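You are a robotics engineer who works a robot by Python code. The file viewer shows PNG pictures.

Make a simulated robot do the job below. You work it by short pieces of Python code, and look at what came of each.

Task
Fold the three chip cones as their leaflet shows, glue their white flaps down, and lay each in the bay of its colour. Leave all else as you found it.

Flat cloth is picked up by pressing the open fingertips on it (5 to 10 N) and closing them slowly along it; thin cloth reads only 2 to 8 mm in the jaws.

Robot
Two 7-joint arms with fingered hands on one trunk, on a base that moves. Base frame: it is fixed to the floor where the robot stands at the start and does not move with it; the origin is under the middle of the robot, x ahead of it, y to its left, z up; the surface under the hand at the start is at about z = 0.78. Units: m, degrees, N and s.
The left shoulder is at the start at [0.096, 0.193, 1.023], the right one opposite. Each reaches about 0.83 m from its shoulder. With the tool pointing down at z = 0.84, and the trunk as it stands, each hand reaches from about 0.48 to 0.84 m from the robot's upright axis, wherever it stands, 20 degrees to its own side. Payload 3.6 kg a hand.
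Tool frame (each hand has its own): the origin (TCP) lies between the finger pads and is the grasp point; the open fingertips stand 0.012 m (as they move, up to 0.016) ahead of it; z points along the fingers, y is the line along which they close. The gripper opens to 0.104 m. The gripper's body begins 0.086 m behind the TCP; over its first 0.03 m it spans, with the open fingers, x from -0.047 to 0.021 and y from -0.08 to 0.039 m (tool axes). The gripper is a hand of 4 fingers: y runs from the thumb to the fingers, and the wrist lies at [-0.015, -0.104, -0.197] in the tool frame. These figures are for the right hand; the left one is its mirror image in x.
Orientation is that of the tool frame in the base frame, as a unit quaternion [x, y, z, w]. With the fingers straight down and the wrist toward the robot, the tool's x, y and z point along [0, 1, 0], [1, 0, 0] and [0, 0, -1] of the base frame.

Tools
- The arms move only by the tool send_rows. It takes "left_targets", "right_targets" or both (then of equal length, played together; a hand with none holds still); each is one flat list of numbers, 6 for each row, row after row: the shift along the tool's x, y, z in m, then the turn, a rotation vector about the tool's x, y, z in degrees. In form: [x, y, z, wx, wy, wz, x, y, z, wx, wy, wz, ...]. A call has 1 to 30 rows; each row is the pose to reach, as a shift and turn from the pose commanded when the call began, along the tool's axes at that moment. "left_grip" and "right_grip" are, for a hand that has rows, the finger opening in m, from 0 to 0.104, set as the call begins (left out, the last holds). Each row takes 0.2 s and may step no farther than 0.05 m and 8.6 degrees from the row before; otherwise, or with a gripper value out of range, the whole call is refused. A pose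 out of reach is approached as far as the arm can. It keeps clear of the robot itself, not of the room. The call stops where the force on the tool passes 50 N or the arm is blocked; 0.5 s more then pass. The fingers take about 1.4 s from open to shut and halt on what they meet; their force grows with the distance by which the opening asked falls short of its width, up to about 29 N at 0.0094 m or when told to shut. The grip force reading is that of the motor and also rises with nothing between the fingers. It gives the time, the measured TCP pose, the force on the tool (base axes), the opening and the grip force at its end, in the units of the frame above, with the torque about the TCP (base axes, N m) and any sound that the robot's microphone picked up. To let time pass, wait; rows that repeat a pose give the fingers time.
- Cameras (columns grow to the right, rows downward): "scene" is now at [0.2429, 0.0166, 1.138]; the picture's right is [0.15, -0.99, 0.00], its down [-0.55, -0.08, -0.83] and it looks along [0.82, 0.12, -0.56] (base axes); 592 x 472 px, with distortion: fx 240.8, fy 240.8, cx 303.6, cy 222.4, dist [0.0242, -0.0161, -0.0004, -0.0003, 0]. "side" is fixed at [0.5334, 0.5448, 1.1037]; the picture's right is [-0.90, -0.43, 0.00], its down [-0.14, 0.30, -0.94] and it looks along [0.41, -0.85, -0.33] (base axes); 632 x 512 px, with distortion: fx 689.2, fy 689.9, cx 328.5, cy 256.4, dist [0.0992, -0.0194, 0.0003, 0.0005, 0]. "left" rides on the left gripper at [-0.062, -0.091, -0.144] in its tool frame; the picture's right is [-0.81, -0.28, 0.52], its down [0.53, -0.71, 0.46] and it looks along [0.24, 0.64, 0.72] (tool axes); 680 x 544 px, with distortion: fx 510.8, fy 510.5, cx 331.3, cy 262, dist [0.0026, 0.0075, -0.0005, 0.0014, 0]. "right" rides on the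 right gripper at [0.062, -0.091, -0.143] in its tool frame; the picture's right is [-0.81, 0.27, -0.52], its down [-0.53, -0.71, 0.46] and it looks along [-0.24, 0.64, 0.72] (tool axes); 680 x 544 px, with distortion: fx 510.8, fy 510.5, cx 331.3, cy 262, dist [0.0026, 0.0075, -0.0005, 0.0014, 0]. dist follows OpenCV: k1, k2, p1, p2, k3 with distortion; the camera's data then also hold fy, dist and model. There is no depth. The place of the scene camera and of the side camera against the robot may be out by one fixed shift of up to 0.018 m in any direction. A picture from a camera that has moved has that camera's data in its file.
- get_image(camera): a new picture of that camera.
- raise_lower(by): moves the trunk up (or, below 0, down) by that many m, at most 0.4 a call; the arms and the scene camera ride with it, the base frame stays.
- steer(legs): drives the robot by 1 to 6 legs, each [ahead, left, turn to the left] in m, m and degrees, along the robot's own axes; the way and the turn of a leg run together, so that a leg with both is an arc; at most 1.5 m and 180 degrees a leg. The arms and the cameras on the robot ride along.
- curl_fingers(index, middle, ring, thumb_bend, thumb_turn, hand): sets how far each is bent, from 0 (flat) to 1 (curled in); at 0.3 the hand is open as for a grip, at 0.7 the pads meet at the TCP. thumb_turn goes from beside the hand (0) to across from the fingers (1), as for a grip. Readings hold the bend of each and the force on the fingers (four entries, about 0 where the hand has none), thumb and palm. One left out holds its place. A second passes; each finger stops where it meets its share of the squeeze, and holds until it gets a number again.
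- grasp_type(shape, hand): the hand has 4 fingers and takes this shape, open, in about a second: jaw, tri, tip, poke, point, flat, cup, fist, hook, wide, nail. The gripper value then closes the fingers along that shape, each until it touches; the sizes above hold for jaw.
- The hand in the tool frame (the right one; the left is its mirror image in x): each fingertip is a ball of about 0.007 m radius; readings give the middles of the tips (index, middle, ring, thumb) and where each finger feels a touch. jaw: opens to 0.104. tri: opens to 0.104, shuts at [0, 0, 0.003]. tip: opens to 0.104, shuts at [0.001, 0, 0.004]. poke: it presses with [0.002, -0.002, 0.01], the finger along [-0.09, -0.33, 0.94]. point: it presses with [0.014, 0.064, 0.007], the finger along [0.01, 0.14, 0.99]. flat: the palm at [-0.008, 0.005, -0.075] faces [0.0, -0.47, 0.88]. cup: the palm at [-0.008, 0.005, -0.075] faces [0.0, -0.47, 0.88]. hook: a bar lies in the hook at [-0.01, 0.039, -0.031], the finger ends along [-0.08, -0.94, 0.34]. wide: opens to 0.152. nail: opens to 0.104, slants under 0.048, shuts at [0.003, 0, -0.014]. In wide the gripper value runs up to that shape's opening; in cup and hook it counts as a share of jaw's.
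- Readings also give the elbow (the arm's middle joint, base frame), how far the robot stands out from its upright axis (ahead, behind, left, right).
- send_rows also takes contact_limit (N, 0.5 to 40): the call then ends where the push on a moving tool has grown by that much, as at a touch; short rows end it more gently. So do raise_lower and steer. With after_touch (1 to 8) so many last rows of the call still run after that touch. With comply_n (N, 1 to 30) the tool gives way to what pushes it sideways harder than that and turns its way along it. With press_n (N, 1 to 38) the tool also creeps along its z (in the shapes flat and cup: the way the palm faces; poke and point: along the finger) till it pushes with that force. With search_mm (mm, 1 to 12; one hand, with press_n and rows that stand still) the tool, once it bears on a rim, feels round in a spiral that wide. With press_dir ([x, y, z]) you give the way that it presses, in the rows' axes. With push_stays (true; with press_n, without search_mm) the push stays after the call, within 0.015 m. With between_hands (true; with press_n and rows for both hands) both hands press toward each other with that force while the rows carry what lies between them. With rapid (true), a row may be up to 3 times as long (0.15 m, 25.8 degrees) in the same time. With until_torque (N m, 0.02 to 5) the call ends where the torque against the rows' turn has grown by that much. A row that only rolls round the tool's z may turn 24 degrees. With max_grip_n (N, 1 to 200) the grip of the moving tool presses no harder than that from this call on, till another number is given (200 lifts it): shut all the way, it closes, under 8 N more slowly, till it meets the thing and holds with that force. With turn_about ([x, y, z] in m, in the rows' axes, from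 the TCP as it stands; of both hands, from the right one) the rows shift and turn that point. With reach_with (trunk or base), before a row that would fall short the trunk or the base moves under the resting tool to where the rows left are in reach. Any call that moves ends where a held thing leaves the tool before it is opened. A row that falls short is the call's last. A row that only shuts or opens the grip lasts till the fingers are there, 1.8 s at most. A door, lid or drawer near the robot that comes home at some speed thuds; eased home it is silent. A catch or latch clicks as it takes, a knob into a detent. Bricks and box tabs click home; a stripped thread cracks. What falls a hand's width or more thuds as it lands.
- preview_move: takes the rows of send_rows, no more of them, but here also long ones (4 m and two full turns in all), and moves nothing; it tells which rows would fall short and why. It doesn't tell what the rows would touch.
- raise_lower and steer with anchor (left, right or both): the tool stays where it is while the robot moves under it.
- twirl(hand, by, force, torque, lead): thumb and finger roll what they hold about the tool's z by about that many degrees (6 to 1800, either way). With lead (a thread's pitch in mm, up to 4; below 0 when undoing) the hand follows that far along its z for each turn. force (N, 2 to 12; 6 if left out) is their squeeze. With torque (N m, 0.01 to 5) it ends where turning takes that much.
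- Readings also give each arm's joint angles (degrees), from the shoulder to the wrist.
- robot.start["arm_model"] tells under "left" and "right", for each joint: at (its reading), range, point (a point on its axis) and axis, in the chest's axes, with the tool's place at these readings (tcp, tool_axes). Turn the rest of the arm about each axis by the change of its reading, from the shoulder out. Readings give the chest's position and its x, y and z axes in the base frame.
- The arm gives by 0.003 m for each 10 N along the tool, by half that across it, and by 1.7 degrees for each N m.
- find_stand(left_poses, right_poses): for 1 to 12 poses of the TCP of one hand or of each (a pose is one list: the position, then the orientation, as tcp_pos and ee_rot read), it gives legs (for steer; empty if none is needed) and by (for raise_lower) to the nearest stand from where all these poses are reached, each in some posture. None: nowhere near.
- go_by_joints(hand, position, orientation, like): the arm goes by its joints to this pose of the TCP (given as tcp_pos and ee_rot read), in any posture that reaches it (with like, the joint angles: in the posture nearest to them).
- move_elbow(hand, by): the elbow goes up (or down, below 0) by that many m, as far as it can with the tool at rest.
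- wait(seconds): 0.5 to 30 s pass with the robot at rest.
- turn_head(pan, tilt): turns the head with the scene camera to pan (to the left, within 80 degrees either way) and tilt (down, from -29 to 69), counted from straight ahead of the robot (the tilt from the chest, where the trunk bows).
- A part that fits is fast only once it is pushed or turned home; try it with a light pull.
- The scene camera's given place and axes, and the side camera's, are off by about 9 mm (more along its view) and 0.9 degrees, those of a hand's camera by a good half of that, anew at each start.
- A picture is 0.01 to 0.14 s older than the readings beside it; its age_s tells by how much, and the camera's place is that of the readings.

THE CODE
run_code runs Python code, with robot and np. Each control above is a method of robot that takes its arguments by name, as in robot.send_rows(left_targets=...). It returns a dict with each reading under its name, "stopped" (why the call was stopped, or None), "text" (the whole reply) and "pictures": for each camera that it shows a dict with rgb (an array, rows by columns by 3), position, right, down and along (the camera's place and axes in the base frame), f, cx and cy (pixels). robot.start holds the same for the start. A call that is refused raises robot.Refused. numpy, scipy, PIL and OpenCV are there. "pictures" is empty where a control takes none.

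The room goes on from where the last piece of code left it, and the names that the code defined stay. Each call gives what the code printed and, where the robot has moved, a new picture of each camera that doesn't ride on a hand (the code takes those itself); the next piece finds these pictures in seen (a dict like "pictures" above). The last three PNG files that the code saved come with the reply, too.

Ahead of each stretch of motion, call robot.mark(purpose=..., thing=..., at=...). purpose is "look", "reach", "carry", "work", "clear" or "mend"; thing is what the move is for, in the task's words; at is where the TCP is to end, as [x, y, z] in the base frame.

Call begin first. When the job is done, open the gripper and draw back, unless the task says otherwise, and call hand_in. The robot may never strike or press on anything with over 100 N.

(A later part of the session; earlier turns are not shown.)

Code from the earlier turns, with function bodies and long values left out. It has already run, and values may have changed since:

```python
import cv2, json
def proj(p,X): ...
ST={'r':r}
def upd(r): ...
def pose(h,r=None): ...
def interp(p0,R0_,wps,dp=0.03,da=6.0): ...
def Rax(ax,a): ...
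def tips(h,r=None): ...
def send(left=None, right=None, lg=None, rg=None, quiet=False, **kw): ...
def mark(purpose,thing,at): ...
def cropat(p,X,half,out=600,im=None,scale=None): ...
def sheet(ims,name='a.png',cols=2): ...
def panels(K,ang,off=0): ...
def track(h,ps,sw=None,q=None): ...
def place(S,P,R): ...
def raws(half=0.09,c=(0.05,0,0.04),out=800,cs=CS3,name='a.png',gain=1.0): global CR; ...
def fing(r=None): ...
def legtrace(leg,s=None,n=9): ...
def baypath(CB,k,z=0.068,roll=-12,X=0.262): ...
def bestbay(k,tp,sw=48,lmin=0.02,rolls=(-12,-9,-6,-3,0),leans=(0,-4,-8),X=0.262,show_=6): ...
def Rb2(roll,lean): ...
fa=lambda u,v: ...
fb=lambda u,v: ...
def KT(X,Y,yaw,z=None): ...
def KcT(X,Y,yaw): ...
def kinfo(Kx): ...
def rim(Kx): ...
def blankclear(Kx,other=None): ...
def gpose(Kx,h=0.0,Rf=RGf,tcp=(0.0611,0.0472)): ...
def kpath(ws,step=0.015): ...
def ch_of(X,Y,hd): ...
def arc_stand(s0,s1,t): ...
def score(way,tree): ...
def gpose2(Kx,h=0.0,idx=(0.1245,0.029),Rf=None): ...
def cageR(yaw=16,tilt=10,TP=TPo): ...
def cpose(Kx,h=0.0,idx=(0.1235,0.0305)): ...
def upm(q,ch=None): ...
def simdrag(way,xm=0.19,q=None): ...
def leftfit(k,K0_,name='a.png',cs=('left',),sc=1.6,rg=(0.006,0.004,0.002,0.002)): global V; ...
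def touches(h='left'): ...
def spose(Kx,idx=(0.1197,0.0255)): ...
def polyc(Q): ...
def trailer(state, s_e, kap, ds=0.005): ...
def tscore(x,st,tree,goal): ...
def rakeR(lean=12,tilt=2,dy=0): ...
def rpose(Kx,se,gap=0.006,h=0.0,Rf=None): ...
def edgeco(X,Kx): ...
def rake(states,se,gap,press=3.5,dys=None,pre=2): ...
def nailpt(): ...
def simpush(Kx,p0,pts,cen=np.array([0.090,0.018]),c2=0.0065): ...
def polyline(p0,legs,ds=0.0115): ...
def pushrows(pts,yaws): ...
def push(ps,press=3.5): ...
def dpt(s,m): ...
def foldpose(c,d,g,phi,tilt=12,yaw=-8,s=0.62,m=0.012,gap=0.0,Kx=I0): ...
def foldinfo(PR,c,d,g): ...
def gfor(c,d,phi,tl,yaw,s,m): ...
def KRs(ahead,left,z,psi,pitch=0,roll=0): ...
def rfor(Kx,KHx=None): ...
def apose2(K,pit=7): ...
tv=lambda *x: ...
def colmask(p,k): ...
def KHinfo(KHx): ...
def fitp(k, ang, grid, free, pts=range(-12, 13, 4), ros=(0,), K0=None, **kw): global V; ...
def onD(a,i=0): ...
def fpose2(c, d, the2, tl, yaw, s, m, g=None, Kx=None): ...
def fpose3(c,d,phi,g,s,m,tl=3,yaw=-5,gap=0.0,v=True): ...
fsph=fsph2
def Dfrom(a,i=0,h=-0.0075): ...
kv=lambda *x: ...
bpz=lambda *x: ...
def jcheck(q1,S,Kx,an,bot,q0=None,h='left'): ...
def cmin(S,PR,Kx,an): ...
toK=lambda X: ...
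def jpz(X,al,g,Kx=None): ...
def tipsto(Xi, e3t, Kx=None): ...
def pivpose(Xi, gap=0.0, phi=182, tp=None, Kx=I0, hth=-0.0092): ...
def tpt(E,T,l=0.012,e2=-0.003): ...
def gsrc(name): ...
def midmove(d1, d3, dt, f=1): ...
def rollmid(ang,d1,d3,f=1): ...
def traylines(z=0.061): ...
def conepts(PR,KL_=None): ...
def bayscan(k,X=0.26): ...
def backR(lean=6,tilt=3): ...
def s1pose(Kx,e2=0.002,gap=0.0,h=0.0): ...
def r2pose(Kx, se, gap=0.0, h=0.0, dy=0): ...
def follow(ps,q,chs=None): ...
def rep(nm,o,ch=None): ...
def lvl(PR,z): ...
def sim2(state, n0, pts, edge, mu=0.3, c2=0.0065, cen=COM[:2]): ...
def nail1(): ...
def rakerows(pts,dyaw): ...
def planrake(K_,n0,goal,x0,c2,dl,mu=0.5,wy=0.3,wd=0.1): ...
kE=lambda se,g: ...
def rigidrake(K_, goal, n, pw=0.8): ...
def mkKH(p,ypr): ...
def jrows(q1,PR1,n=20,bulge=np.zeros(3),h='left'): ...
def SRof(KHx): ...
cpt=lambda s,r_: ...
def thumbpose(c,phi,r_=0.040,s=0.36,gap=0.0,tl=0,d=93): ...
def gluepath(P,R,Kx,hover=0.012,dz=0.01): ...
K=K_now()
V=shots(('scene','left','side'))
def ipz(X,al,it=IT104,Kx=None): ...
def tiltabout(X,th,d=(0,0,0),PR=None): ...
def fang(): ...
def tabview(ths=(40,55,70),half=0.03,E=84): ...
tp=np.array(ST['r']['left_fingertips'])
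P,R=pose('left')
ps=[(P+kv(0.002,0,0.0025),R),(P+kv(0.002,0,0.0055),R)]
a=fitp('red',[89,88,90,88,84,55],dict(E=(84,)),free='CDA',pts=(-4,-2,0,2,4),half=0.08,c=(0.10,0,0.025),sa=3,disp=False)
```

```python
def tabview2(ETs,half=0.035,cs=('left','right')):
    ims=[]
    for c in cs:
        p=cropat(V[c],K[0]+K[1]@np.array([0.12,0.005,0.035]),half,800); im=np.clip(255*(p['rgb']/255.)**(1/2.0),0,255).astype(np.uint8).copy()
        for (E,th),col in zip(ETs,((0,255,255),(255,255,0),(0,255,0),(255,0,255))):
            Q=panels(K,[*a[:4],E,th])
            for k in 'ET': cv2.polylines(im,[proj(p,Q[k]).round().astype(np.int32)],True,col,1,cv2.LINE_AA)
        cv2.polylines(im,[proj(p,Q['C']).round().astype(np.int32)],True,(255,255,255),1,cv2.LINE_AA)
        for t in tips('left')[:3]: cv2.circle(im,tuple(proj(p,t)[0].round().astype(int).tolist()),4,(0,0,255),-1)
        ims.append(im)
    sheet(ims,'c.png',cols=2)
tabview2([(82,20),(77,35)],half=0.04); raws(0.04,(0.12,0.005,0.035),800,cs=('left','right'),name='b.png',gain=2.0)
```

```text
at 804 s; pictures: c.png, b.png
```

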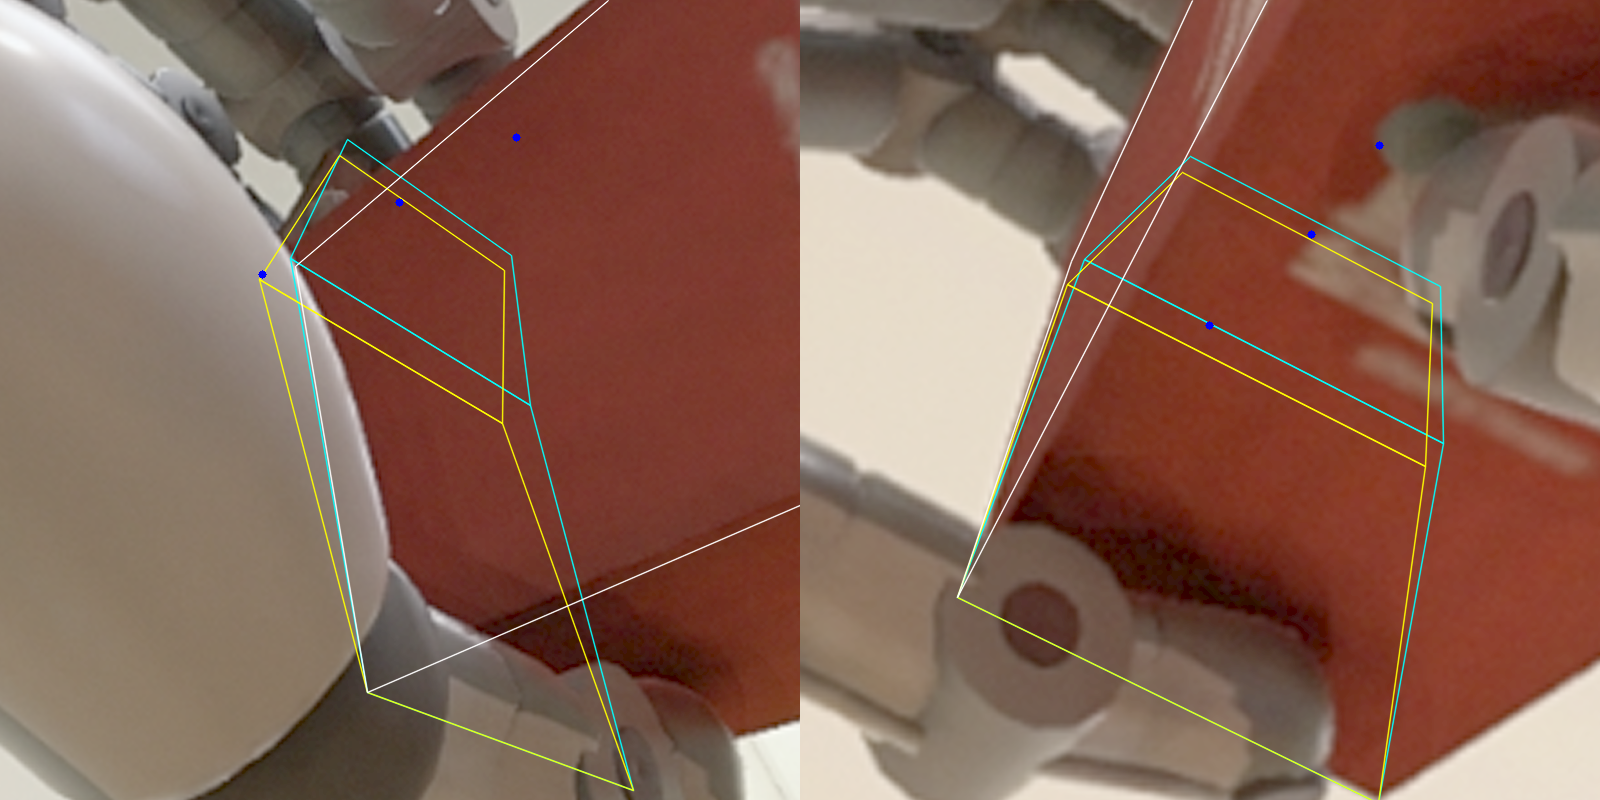

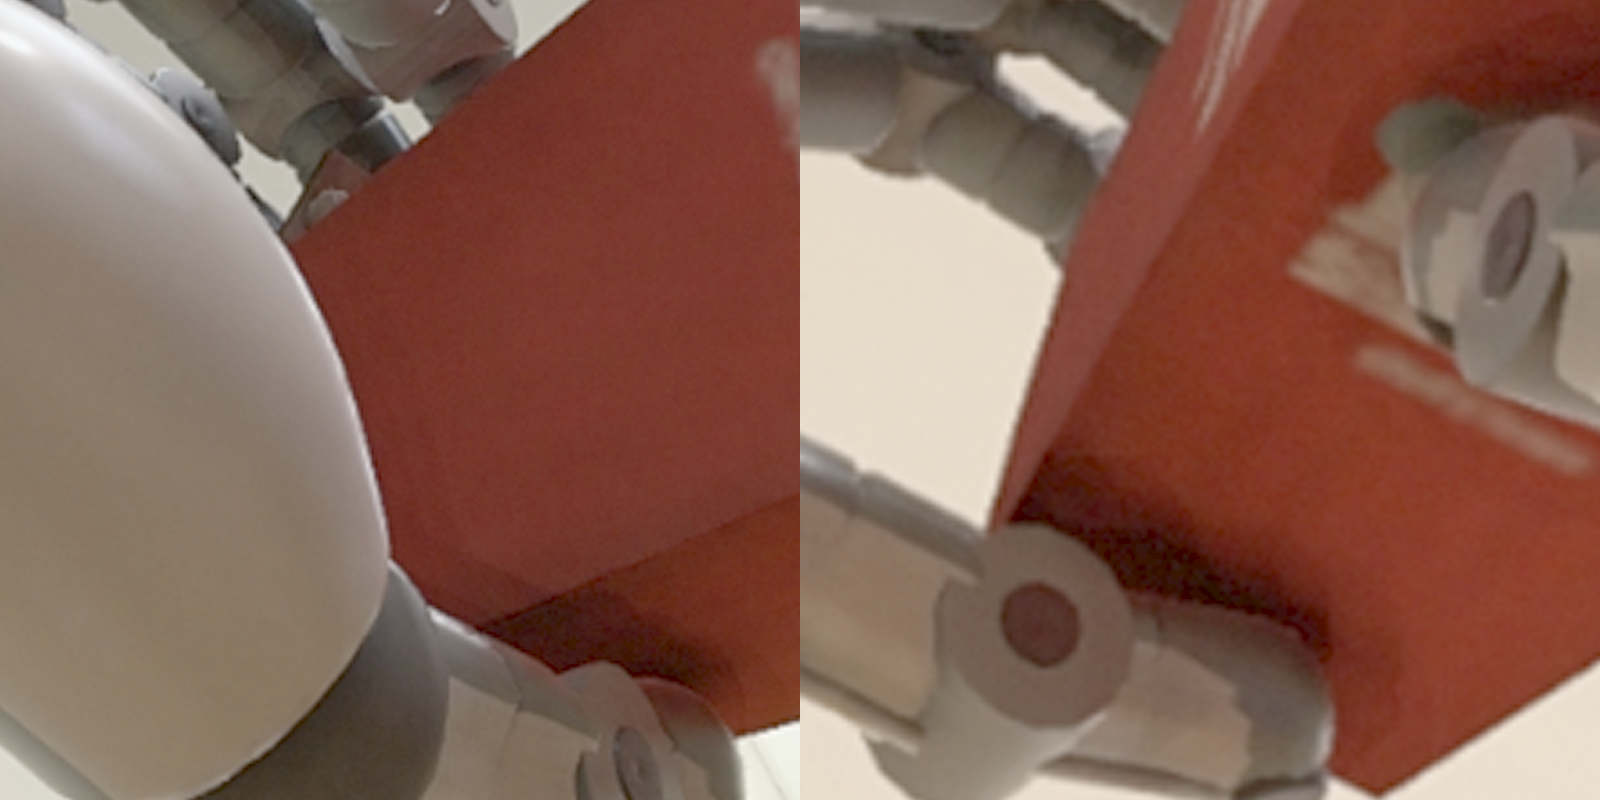

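```python
def midto(X,ht,f=1,Kx=None):
    # left fingertip f to X=(e1,e3), thumb tip at the height ht, by turning about e2
    Kx=Kx or K; P,R=pose('left'); T=tips('left'); i,t=(T[f]-Kx[0])@Kx[1],(T[3]-Kx[0])@Kx[1]; d=t-i
    angs=np.arange(-30,40,0.1); ok=[g for g in angs if (Rax([0,1,0],g)@d)[0]<=0]; g=min(ok,key=lambda g:abs((Rax([0,1,0],g)@d)[2]+X[1]-ht)); M=Kx[1]@Rax([0,1,0],g)@Kx[1].T
    return Kx[0]+Kx[1]@np.array([X[0],i[1],X[1]])+M@(P-T[f]),M@R
ht=toK(tips('left'))[3,2]
w=[midto(X,ht) for X in ((0.1220,0.0612),(0.1205,0.0595),(0.1165,0.0585),(0.1130,0.0572))]
tp=np.array(ST['r']['left_fingertips'])
for x in w: print(toK(x[0]+tp@x[1].T)[[0,1,3]].tolist())
ps=interp(*pose('left'),w,0.004,3); print(len(ps),track('left',ps)[-1])
mark('mend','white end tab of the red chip cone',ps[-1][0])
r=send(left=ps)
a=fitp('red',[89,88,90,88,84,55],dict(E=(84,)),free='CDA',pts=(-4,-2,0,2,4),half=0.08,c=(0.10,0,0.025),sa=3,disp=False); fing()
tabview((40,55,70)); print(K[1].T@np.array(ST['r']['left_wrist_force']))
raws(0.04,(0.115,0,0.035),700,cs=('scene','left'),name='b.png',gain=1.7)
```

```text
[[0.1062, -0.0012, 0.0638], [0.122, -0.0012, 0.0612], [0.0958, -0.0019, -0.0071]]
[[0.1048, -0.0012, 0.063], [0.1205, -0.0012, 0.0595], [0.0902, -0.0019, -0.0071]]
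[[0.101, -0.0012, 0.0625], [0.1165, -0.0012, 0.0585], [0.0841, -0.0019, -0.0071]]
[[0.0976, -0.0012, 0.0618], [0.113, -0.0012, 0.0572], [0.0781, -0.0019, -0.0071]]
8 (array([ 65.5244,  36.3709, -59.108 , 103.9471,  41.1615,  34.8001,  10.2153]), np.float64(6.212832070380964e-05))
t 806.1 stopped: None
  left p [0.5319, -0.0602, 1.0095] q [0.693, -0.153, -0.174, 0.682] F [1.8, -0.5, -1.2] open 0.0556 gf 0.1 ff [0.0, 0.6, 0.0, 0.1, 1.4, 0.1] J [66.7, 36.8, -60.5, 103.5, 42.1, 35.7, 10.1] elb [0.716, 0.3892, 0.9211]
  > left joints allow a turn about the tool's z of: [170.0, -40.0]
coarse [(3588, 0, 0, [89.0, 88.0, 90.0, 88.0, 84.0, 55.0]), (3608, -2, 0, [89.0, 88.0, 90.0, 88.0, 84.0, 55.0])]
fit [39, 42, 27] inl 0.95 ang {'C': 87.9, 'D': 88.4, 'A': 91.9, 'F': 88.0, 'E': 84.0, 'T': 55.0} sd [0.5 0.3 0.4 0.6 1.  0.8]
in hand (array([ 0.0343,  0.0092, -0.0058]), array([-4.8,  9.8, -1.3]))
  left bend [0.49, 0.48, 0.49, 0.5, 1.0] ff [0.0, 0.6, 0.0, 0.1, 1.4, 0.1] tips in K [[0.0987, -0.003, 0.0581], [0.1139, -0.0034, 0.0529], [0.1291, 0.0001, 0.045], [0.0758, -0.0005, -0.0085]] touch [None, [0.0091, 0.0323, 0.005], None, [-0.0034, -0.0302, 0.0035]]
  right bend [0.67, 0.67, 0.34, 0.75, 1.0] ff [9.6, 7.1, 0.2, 0.0, 15.8, 0.0] tips in K [[0.0367, 0.0173, 0.0044], [0.0387, -0.0012, 0.0039], [0.0285, -0.0193, 0.0479], [0.0353, 0.0095, -0.0073]] touch [[0.0085, 0.0052, 0.0044], [-0.0113, 0.0049, 0.0049], None, [-0.0003, 0.004, 0.002]]
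[ 1.2658  0.3596 -1.7884]
at 806 s; pictures: scene, side, c.png, b.png
```

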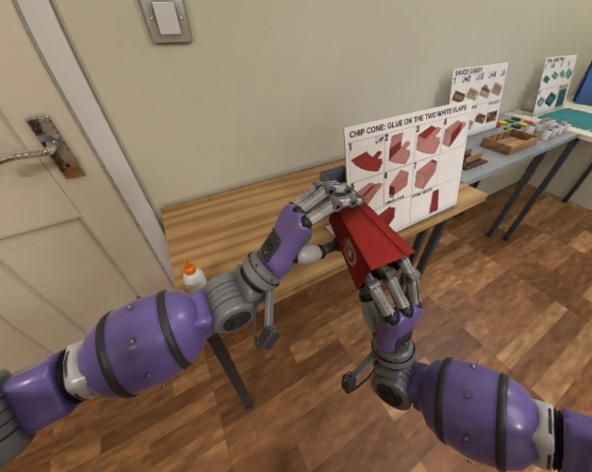

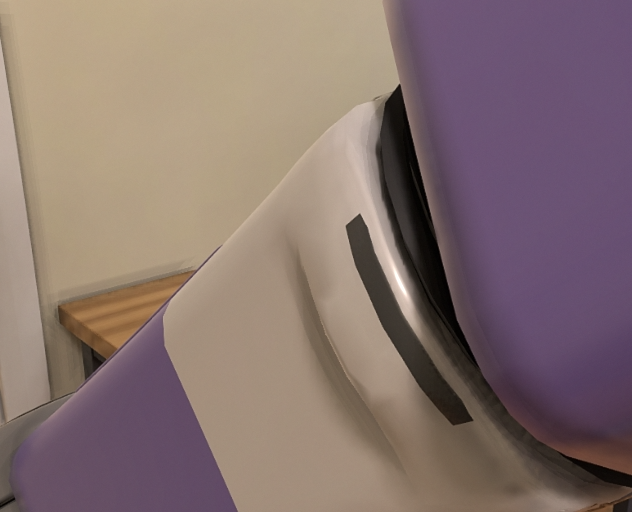

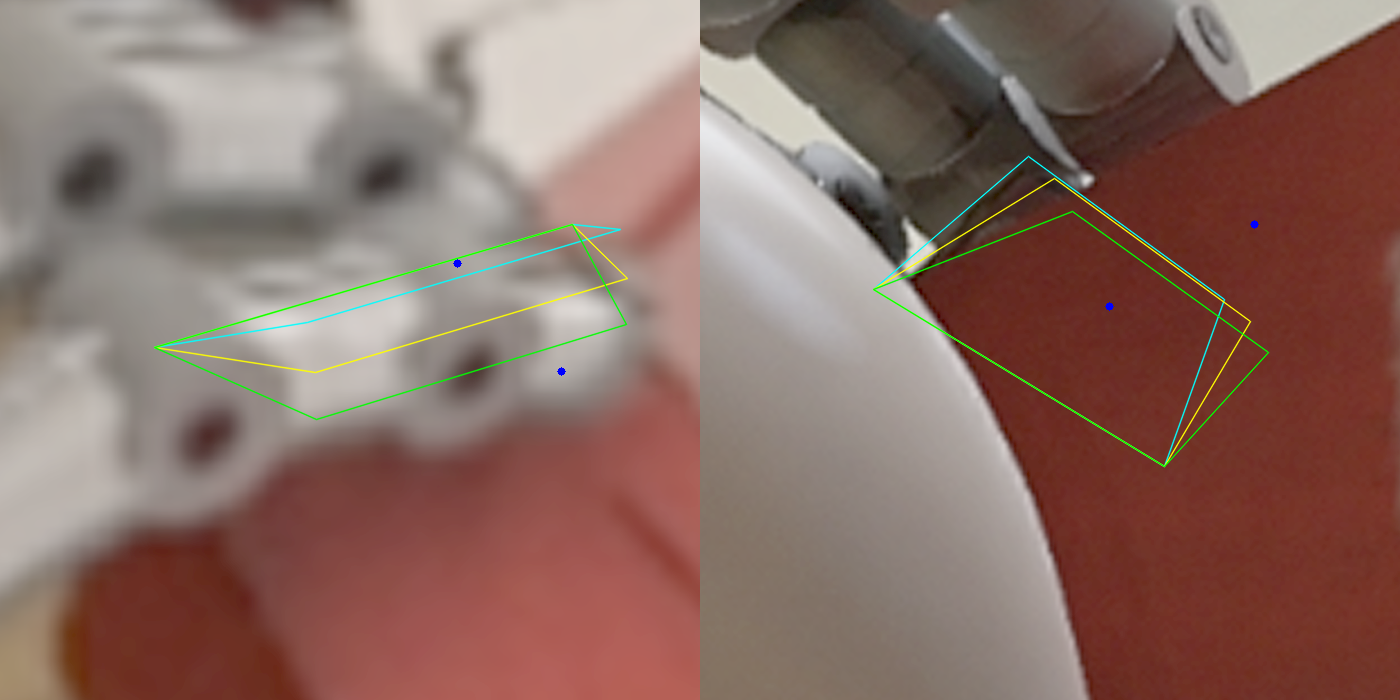

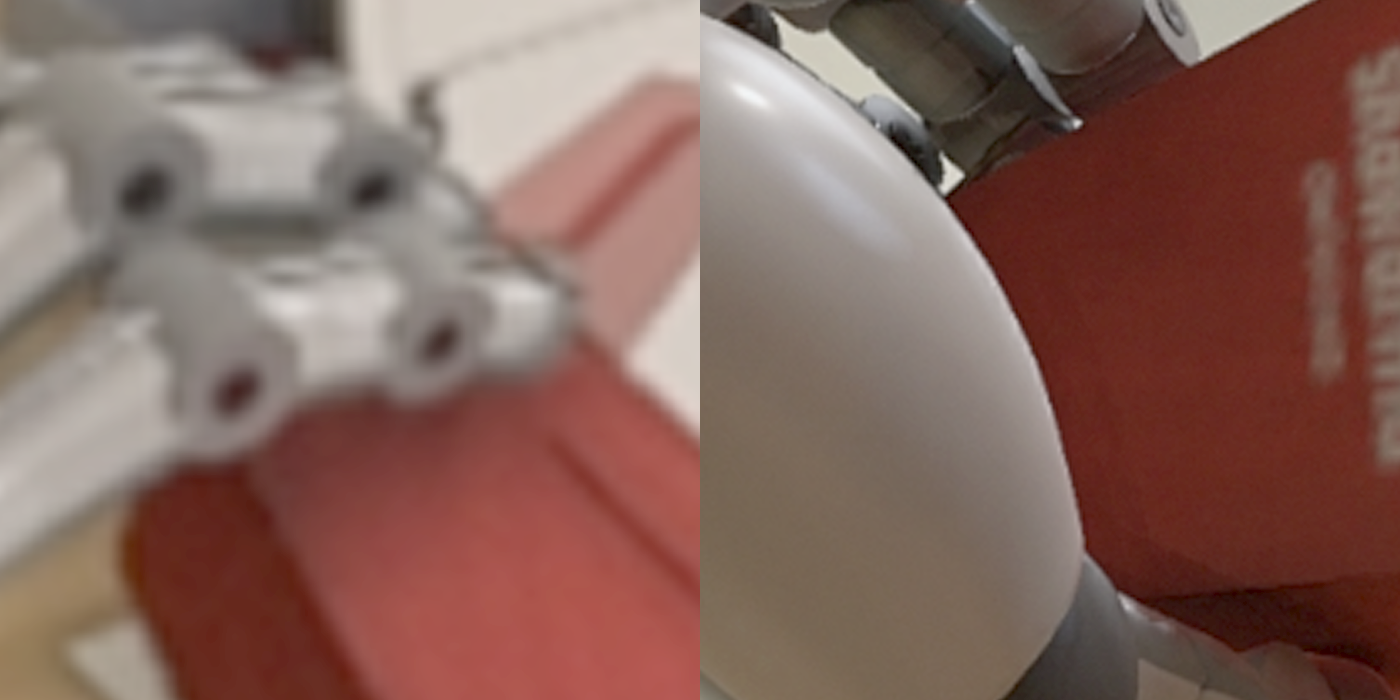

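```python
ims=[]
acc=[robot.get_image(camera='left') for _ in range(8)]
def rgbof(x): return (x['pictures']['left'] if 'pictures' in x else x)['rgb'].astype(float)
m=np.mean([rgbof(x) for x in acc],0); p=dict(V['left']); p['rgb']=m.astype(np.float32)
q=cropat(p,K[0]+K[1]@np.array([0.112,0.015,0.052]),0.018,900); im=np.clip(255*(np.clip(q['rgb'],0,255)/160.)**(1/1.6),0,255).astype(np.uint8); im2=im.copy()
for th,col in zip((40,55,70),((0,255,255),(255,255,0),(0,255,0))):
    cv2.polylines(im2,[proj(q,panels(K,[*a[:4],84,th])['T']).round().astype(np.int32)],True,col,1,cv2.LINE_AA)
cv2.polylines(im2,[proj(q,panels(K,[*a[:4],84,th])['C']).round().astype(np.int32)],True,(255,255,255),1,cv2.LINE_AA)
Sp=place(fsph('left')[0],*pose('left'))
for s_ in Sp[10:20]:
    uv=proj(q,s_[:3])[0]; z=(s_[:3]-q['position'])@q['along']; cv2.circle(im2,tuple(uv.round().astype(int).tolist()),int(s_[3]*q['f']/z),(0,0,255),1)
print(toK(Sp[10:20,:3]),Sp[10:20,3])
sheet([im,im2],'b.png',cols=2)
```

```text
[[ 0.1192  0.0779  0.061 ]
 [ 0.1203  0.0674  0.0641]
 [ 0.1215  0.0569  0.0673]
 [ 0.1226  0.0465  0.0705]
 [ 0.1238  0.036   0.0737]
 [ 0.1223  0.0269  0.0708]
 [ 0.1209  0.0178  0.0679]
 [ 0.1194  0.0087  0.065 ]
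 [ 0.1167  0.0027  0.059 ]
 [ 0.1139 -0.0034  0.0529]] [0.0098 0.0095 0.0093 0.009  0.0088 0.0085 0.0083 0.008  0.0075 0.007 ]
at 806 s; pictures: b.png
```

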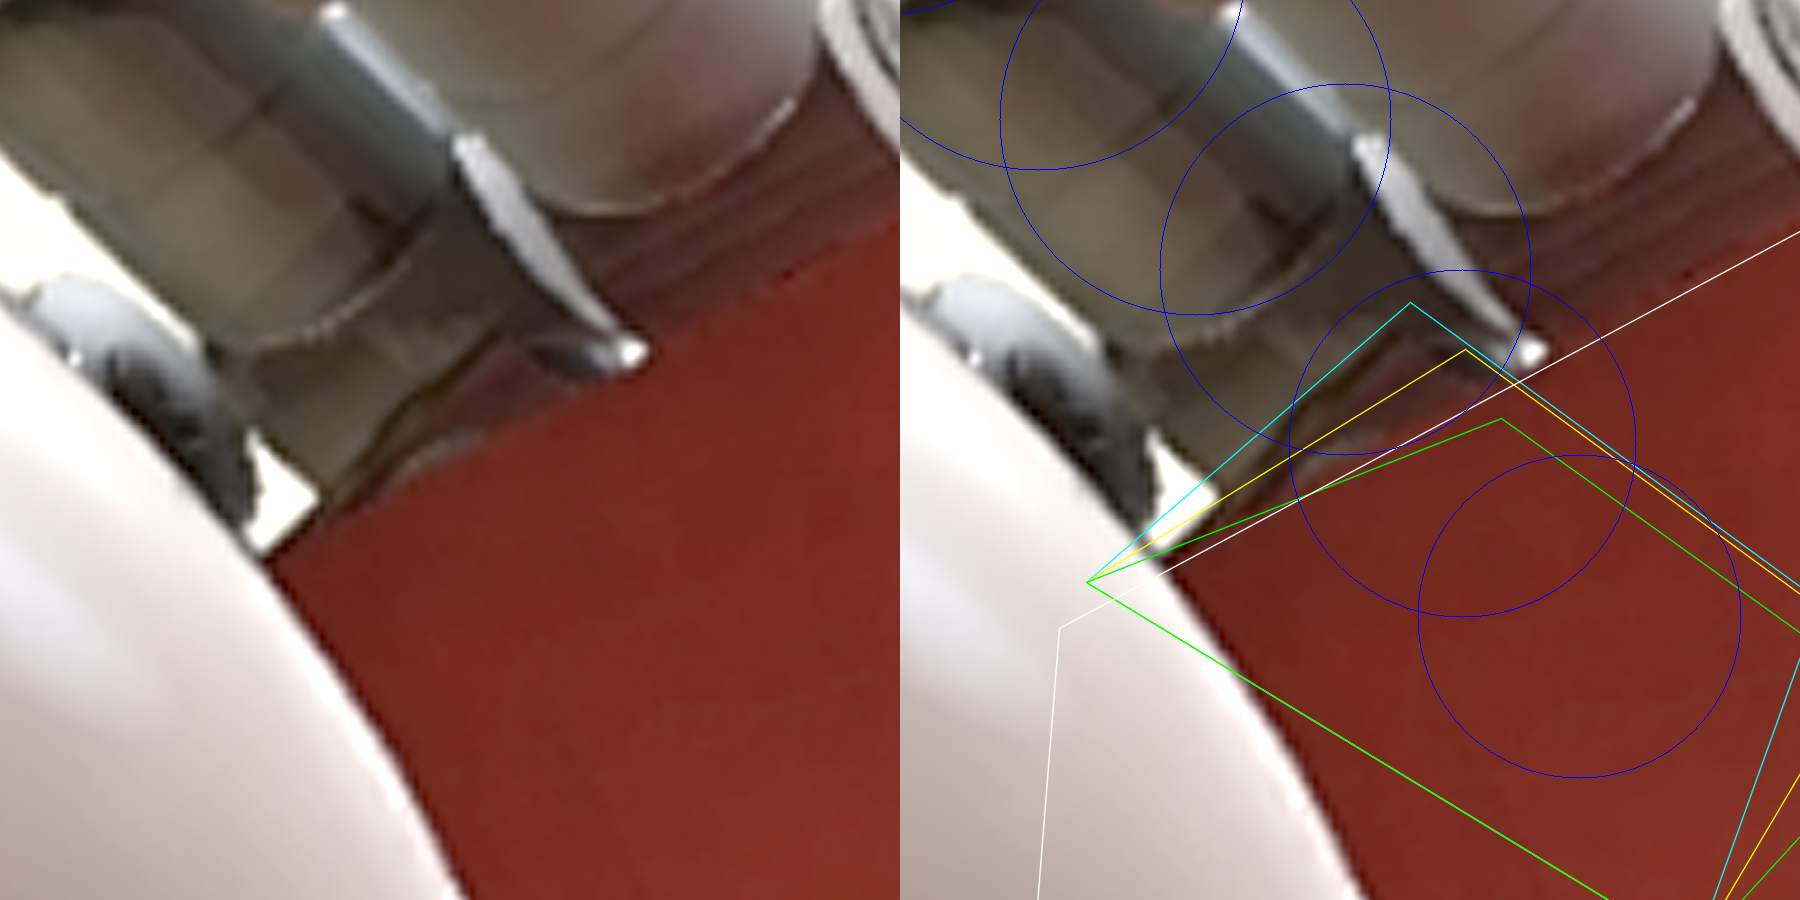

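```python
mark('work','white end tab of the red chip cone',pose('left')[0]+kv(-0.005,0,0))
r=upd(robot.curl_fingers(hand='left',index=0.39,ring=0.42)); fing()
T_=toK(tips('left')); w=[midto((T_[1,0]-d1,T_[1,2]-d3),T_[3,2]+dt) for d1,d3,dt in ((0.0025,0.0002,0.0002),(0.005,0.0008,0.0005))]
r=send(left=w)
a=fitp('red',[89,88,90,88,84,70],dict(E=(84,)),free='CDA',pts=(-4,-2,0,2,4),half=0.08,c=(0.10,0,0.025),sa=3,disp=False); fing()
def leftzoom(n=6):
    m=np.mean([rgbof(robot.get_image(camera='left')) for _ in range(n)],0); p=dict(V['left']); p['rgb']=m.astype(np.float32)
    q=cropat(p,K[0]+K[1]@np.array([0.112,0.015,0.050]),0.02,800); im=np.clip(255*(np.clip(q['rgb'],0,255)/160.)**(1/1.6),0,255).astype(np.uint8)
    m=np.mean([robot.get_image(camera='scene')['pictures']['scene']['rgb'].astype(float) if 'pictures' in acc[0] else robot.get_image(camera='scene')['rgb'].astype(float) for _ in range(n)],0); p=dict(V['scene']); p['rgb']=m.astype(np.float32)
    q=cropat(p,K[0]+K[1]@np.array([0.112,0.0,0.048]),0.035,800); im2=np.clip(255*(np.clip(q['rgb'],0,255)/255.)**(1/1.7),0,255).astype(np.uint8)
    sheet([im2,im],'b.png',cols=2)
leftzoom(); tabview((55,70,84)); print(K[1].T@np.array(ST['r']['left_wrist_force']),toK(pose('left')[0]+pose('left')[1]@np.array((ST['r'].get('left_touch') or [0,[0,0,0]])[1] or [0,0,0])))
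```

```text
left bend [0.42, 0.48, 0.42, 0.49, 1.0] ff [0.0, 0.7, 0.0, 0.0, 1.3, 0.1] tips in K [[0.1022, -0.0034, 0.0664], [0.1138, -0.003, 0.0532], [0.1332, 0.0003, 0.0536], [0.0758, -0.0002, -0.0083]] touch [None, [0.0087, 0.0326, 0.0068], None, [-0.0028, -0.0296, 0.0027]]
  right bend [0.67, 0.67, 0.34, 0.75, 1.0] ff [9.5, 7.3, 0.2, 0.0, 15.9, 0.1] tips in K [[0.0367, 0.0172, 0.0043], [0.0387, -0.0013, 0.0038], [0.0285, -0.0193, 0.0478], [0.0353, 0.0095, -0.0075]] touch [[0.0071, 0.0055, 0.0041], [-0.0113, 0.0058, 0.0048], None, [-0.0001, 0.0036, 0.0026]]
t 807.9 stopped: None
  left p [0.5287, -0.0589, 1.0085] q [0.696, -0.141, -0.185, 0.679] F [1.8, -1.4, 0.8] open 0.065 gf 1.2 ff [0.0, 1.6, 0.0, 0.0, 1.5, 0.0] J [65.0, 36.4, -59.6, 104.8, 43.3, 34.7, 9.1] elb [0.7094, 0.3912, 0.9163]
  > left joints allow a turn about the tool's z of: [170.0, -30.0]
coarse [(3634, -2, 0, [89.0, 88.0, 90.0, 88.0, 84.0, 70.0]), (3644, 0, 0, [89.0, 88.0, 90.0, 88.0, 84.0, 70.0])]
fit [41, 42, 25] inl 0.88 ang {'C': 88.7, 'D': 87.9, 'A': 91.2, 'F': 88.0, 'E': 84.0, 'T': 70.0} sd [0.6 0.4 0.4 0.6 0.9 0.7]
in hand (array([ 0.0332,  0.0094, -0.0044]), array([-4.6,  8.6, -2. ]))
  left bend [0.42, 0.47, 0.42, 0.48, 0.99] ff [0.0, 1.6, 0.0, 0.0, 1.5, 0.0] tips in K [[0.1017, -0.0051, 0.0651], [0.114, -0.005, 0.052], [0.1318, -0.0012, 0.0506], [0.0708, -0.0007, -0.0078]] touch [None, [0.0099, 0.0344, 0.0042], None, [-0.003, -0.0295, 0.003]]
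  right bend [0.67, 0.67, 0.34, 0.75, 1.0] ff [9.7, 7.4, 0.2, 0.1, 16.2, 0.0] tips in K [[0.0359, 0.0173, 0.0059], [0.0378, -0.0012, 0.005], [0.0285, -0.0198, 0.049], [0.0342, 0.0097, -0.006]] touch [[0.0081, 0.0052, 0.0042], [-0.0107, 0.0046, 0.0053], None, [-0.0001, 0.0039, 0.0022]]
[ 2.3644 -0.4767 -0.1495] [ 0.1115 -0.0048  0.05  ]
at 808 s; pictures: scene, side, b.png, c.png
```

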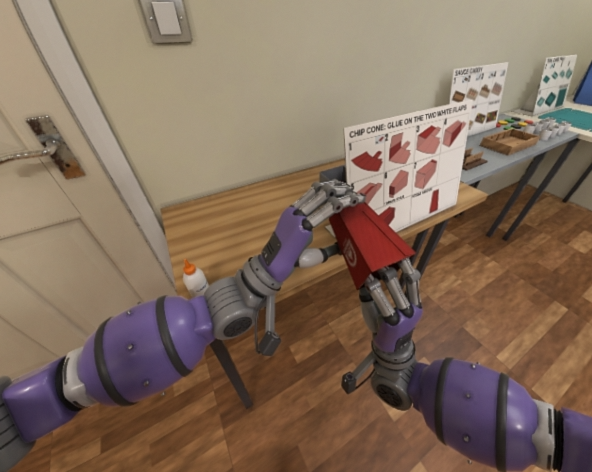

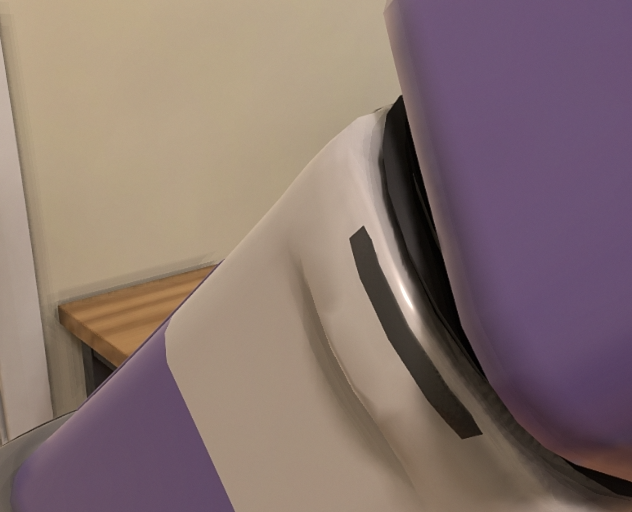

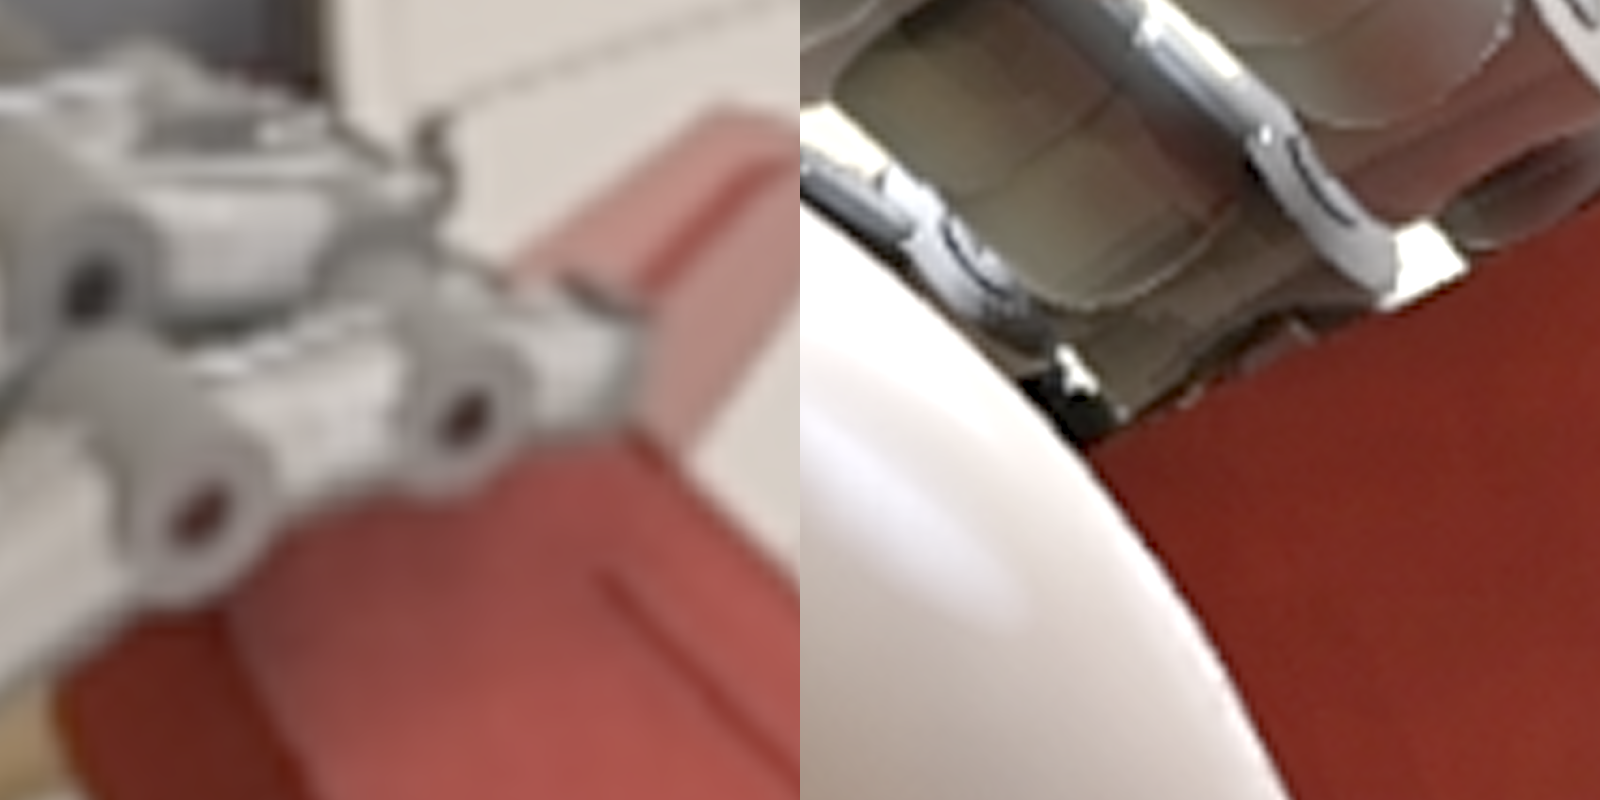

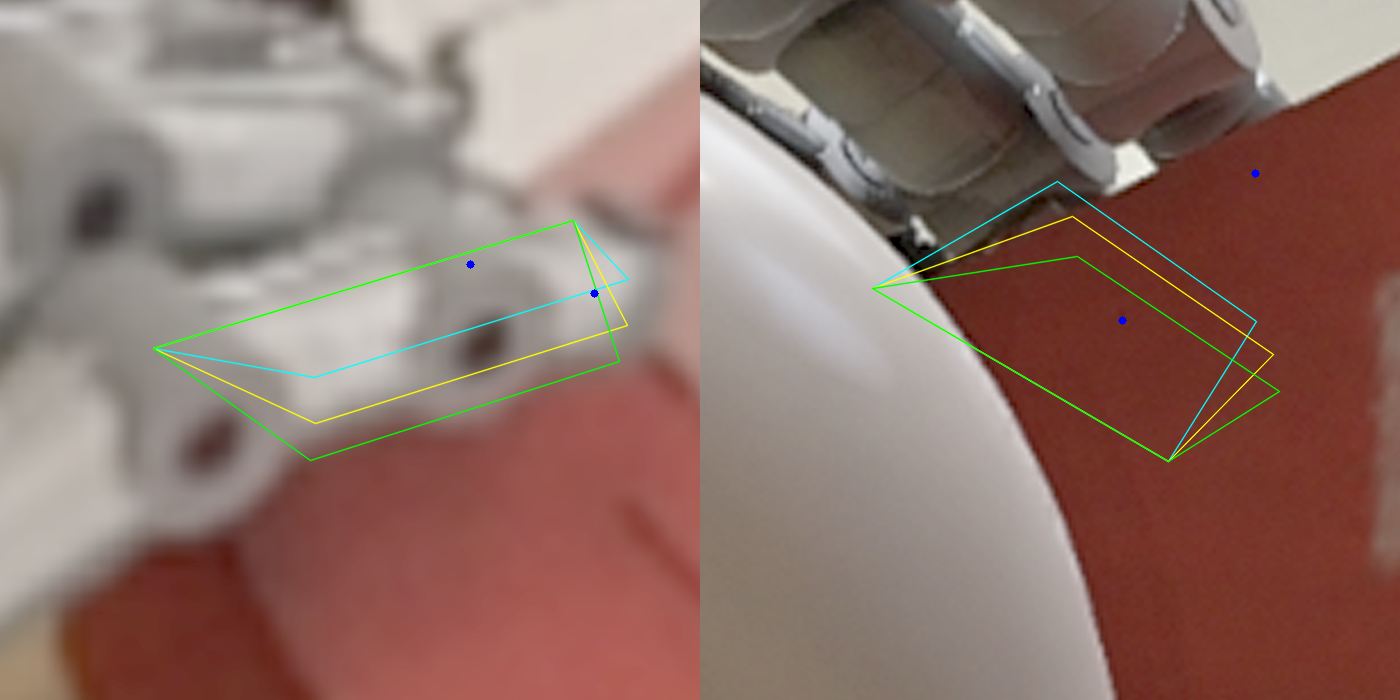

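```python
mark('work','white end tab of the red chip cone',pose('left')[0])
r=upd(robot.curl_fingers(hand='left',index=0.35,thumb_bend=0.72)); print(r['time_s'],r['stopped'])
def tabcheck(th=70,ths=(55,70,84)):
    global a
    a=fitp('red',[89,88,90,88,84,th],dict(E=(84,)),free='CDA',pts=(-4,-2,0,2,4),half=0.08,c=(0.10,0,0.025),sa=3,disp=False); fing()
    leftzoom(); tabview(ths); print(K[1].T@np.array(ST['r']['left_wrist_force']),toK(pose('left')[0]+pose('left')[1]@np.array((ST['r'].get('left_touch') or [0,[0,0,0]])[1] or [0,0,0])))
tabcheck()
```

```text
808.8 None
coarse [(3464, -2, 0, [89.0, 88.0, 90.0, 88.0, 84.0, 70.0]), (3536, 0, 0, [89.0, 88.0, 90.0, 88.0, 84.0, 70.0])]
fit [40, 38, 28] inl 0.94 ang {'C': 89.0, 'D': 87.6, 'A': 91.2, 'F': 88.0, 'E': 84.0, 'T': 70.0} sd [0.5 0.4 0.4 0.6 0.9 0.7]
in hand (array([ 0.0352,  0.0099, -0.0052]), array([-4.8,  8.7, -3.1]))
  left bend [0.42, 0.47, 0.42, 0.47, 1.0] ff [0.0, 2.4, 0.1, 0.0, 4.5, 0.0] tips in K [[0.1005, -0.0056, 0.0646], [0.1129, -0.0052, 0.0516], [0.1307, -0.0013, 0.0503], [0.0707, -0.0008, -0.0068]] touch [None, [0.0102, 0.0352, 0.0041], None, [-0.0034, -0.0278, 0.003]]
  right bend [0.66, 0.67, 0.34, 0.75, 1.0] ff [9.9, 7.7, 0.4, 0.0, 15.2, 0.0] tips in K [[0.0378, 0.0177, 0.0052], [0.0392, -0.0011, 0.0052], [0.0305, -0.0203, 0.0477], [0.0362, 0.0103, -0.0067]] touch [[0.0082, 0.0052, 0.0042], [-0.0108, 0.0047, 0.0043], [-0.036, 0.0568, -0.0219], [-0.0006, 0.0041, 0.0026]]
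[ 1.8138  0.0195 -0.8774] [ 0.1111 -0.0049  0.0501]
at 809 s; pictures: scene, side, b.png, c.png
```

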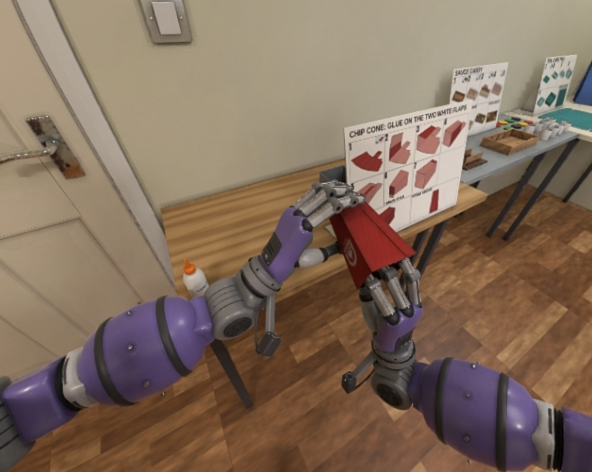

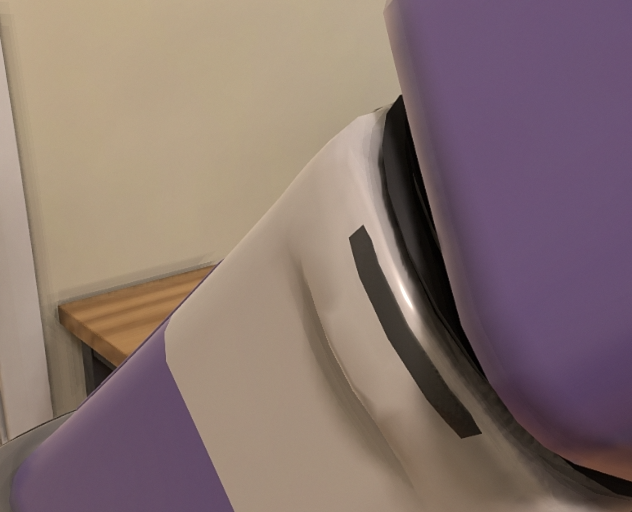

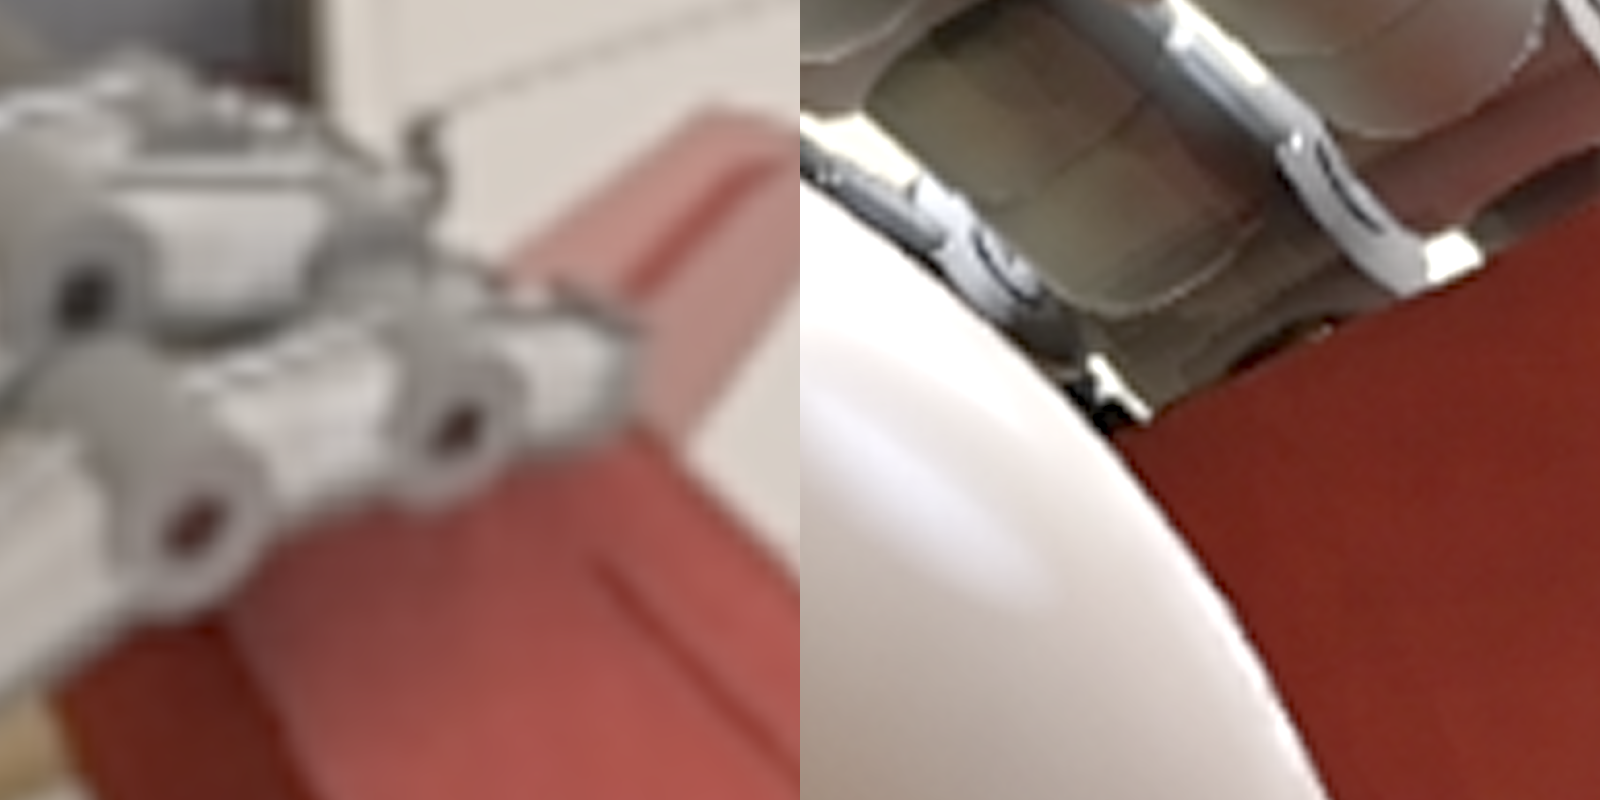

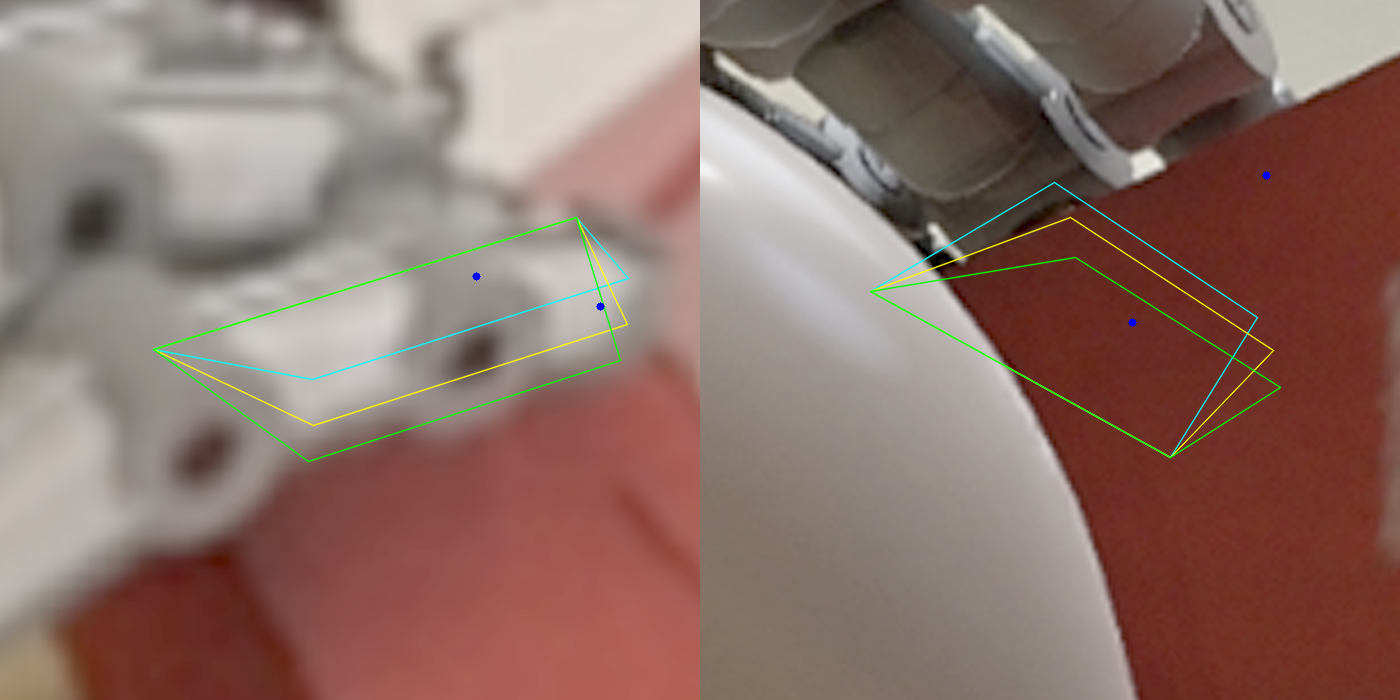

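```python
ps=[rollmid(-24*t,-0.002*t,-0.002*t) for t in np.linspace(0,1,11)[1:]]
print(toK(ps[-1][0]+np.array(ST['r']['left_fingertips'])@ps[-1][1].T),track('left',ps)[-1])
mark('work','white end tab of the red chip cone',ps[-1][0])
r=send(left=ps+ps[-1:]*2)
tabcheck(80)
```

```text
[[ 0.0943 -0.0056  0.0564]
 [ 0.1109 -0.0052  0.0496]
 [ 0.1277 -0.0013  0.0556]
 [ 0.096  -0.0008 -0.0209]] (array([ 75.331 ,  38.4754, -66.6665,  95.8606,  27.5065,  44.0716,   9.1362]), np.float64(9.412350099265914e-05))
t 811.4 stopped: None
  left p [0.5414, -0.0656, 1.003] q [0.65, -0.275, -0.033, 0.707] F [1.4, 0.8, 0.3] open 0.0555 gf 3.1 ff [0.1, 3.5, 0.0, 0.0, 2.5, 0.0] J [74.8, 38.2, -66.1, 95.6, 26.9, 44.4, 9.5] elb [0.7279, 0.3706, 0.9485]
  > left joints allow a turn about the tool's z of: [140.0, -60.0]
coarse [(3640, 2, 0, [89.0, 88.0, 90.0, 88.0, 84.0, 80.0]), (3658, 0, 0, [89.0, 88.0, 90.0, 88.0, 84.0, 80.0])]
fit [37, 23, 26] inl 0.93 ang {'C': 89.5, 'D': 88.0, 'A': 91.1, 'F': 88.0, 'E': 84.0, 'T': 80.0} sd [1.5 0.9 0.8 1.7 1.  0.9]
in hand (array([ 0.0345,  0.008 , -0.0061]), array([-6.2,  9.1, -1.8]))
  left bend [0.38, 0.46, 0.42, 0.6, 0.99] ff [0.1, 3.5, 0.0, 0.0, 2.5, 0.0] tips in K [[0.0936, -0.0041, 0.0619], [0.1118, -0.0032, 0.0504], [0.1277, 0.001, 0.0555], [0.0945, -0.0024, -0.0093]] touch [None, [0.0098, 0.0361, 0.007], None, [-0.0035, -0.0155, 0.0042]]
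  right bend [0.66, 0.67, 0.34, 0.75, 1.0] ff [9.3, 6.9, 0.2, 0.1, 16.6, 0.0] tips in K [[0.0369, 0.0161, 0.0042], [0.0386, -0.0027, 0.0047], [0.03, -0.0209, 0.0475], [0.0355, 0.0084, -0.0077]] touch [[0.0078, 0.0049, 0.0038], [-0.0105, 0.0048, 0.0048], [-0.0357, 0.0568, -0.0215], [-0.0006, 0.0034, 0.0018]]
[ 0.9222  1.3556 -0.0439] [ 0.1097 -0.0062  0.0482]
at 811 s; pictures: scene, side, b.png, c.png
```

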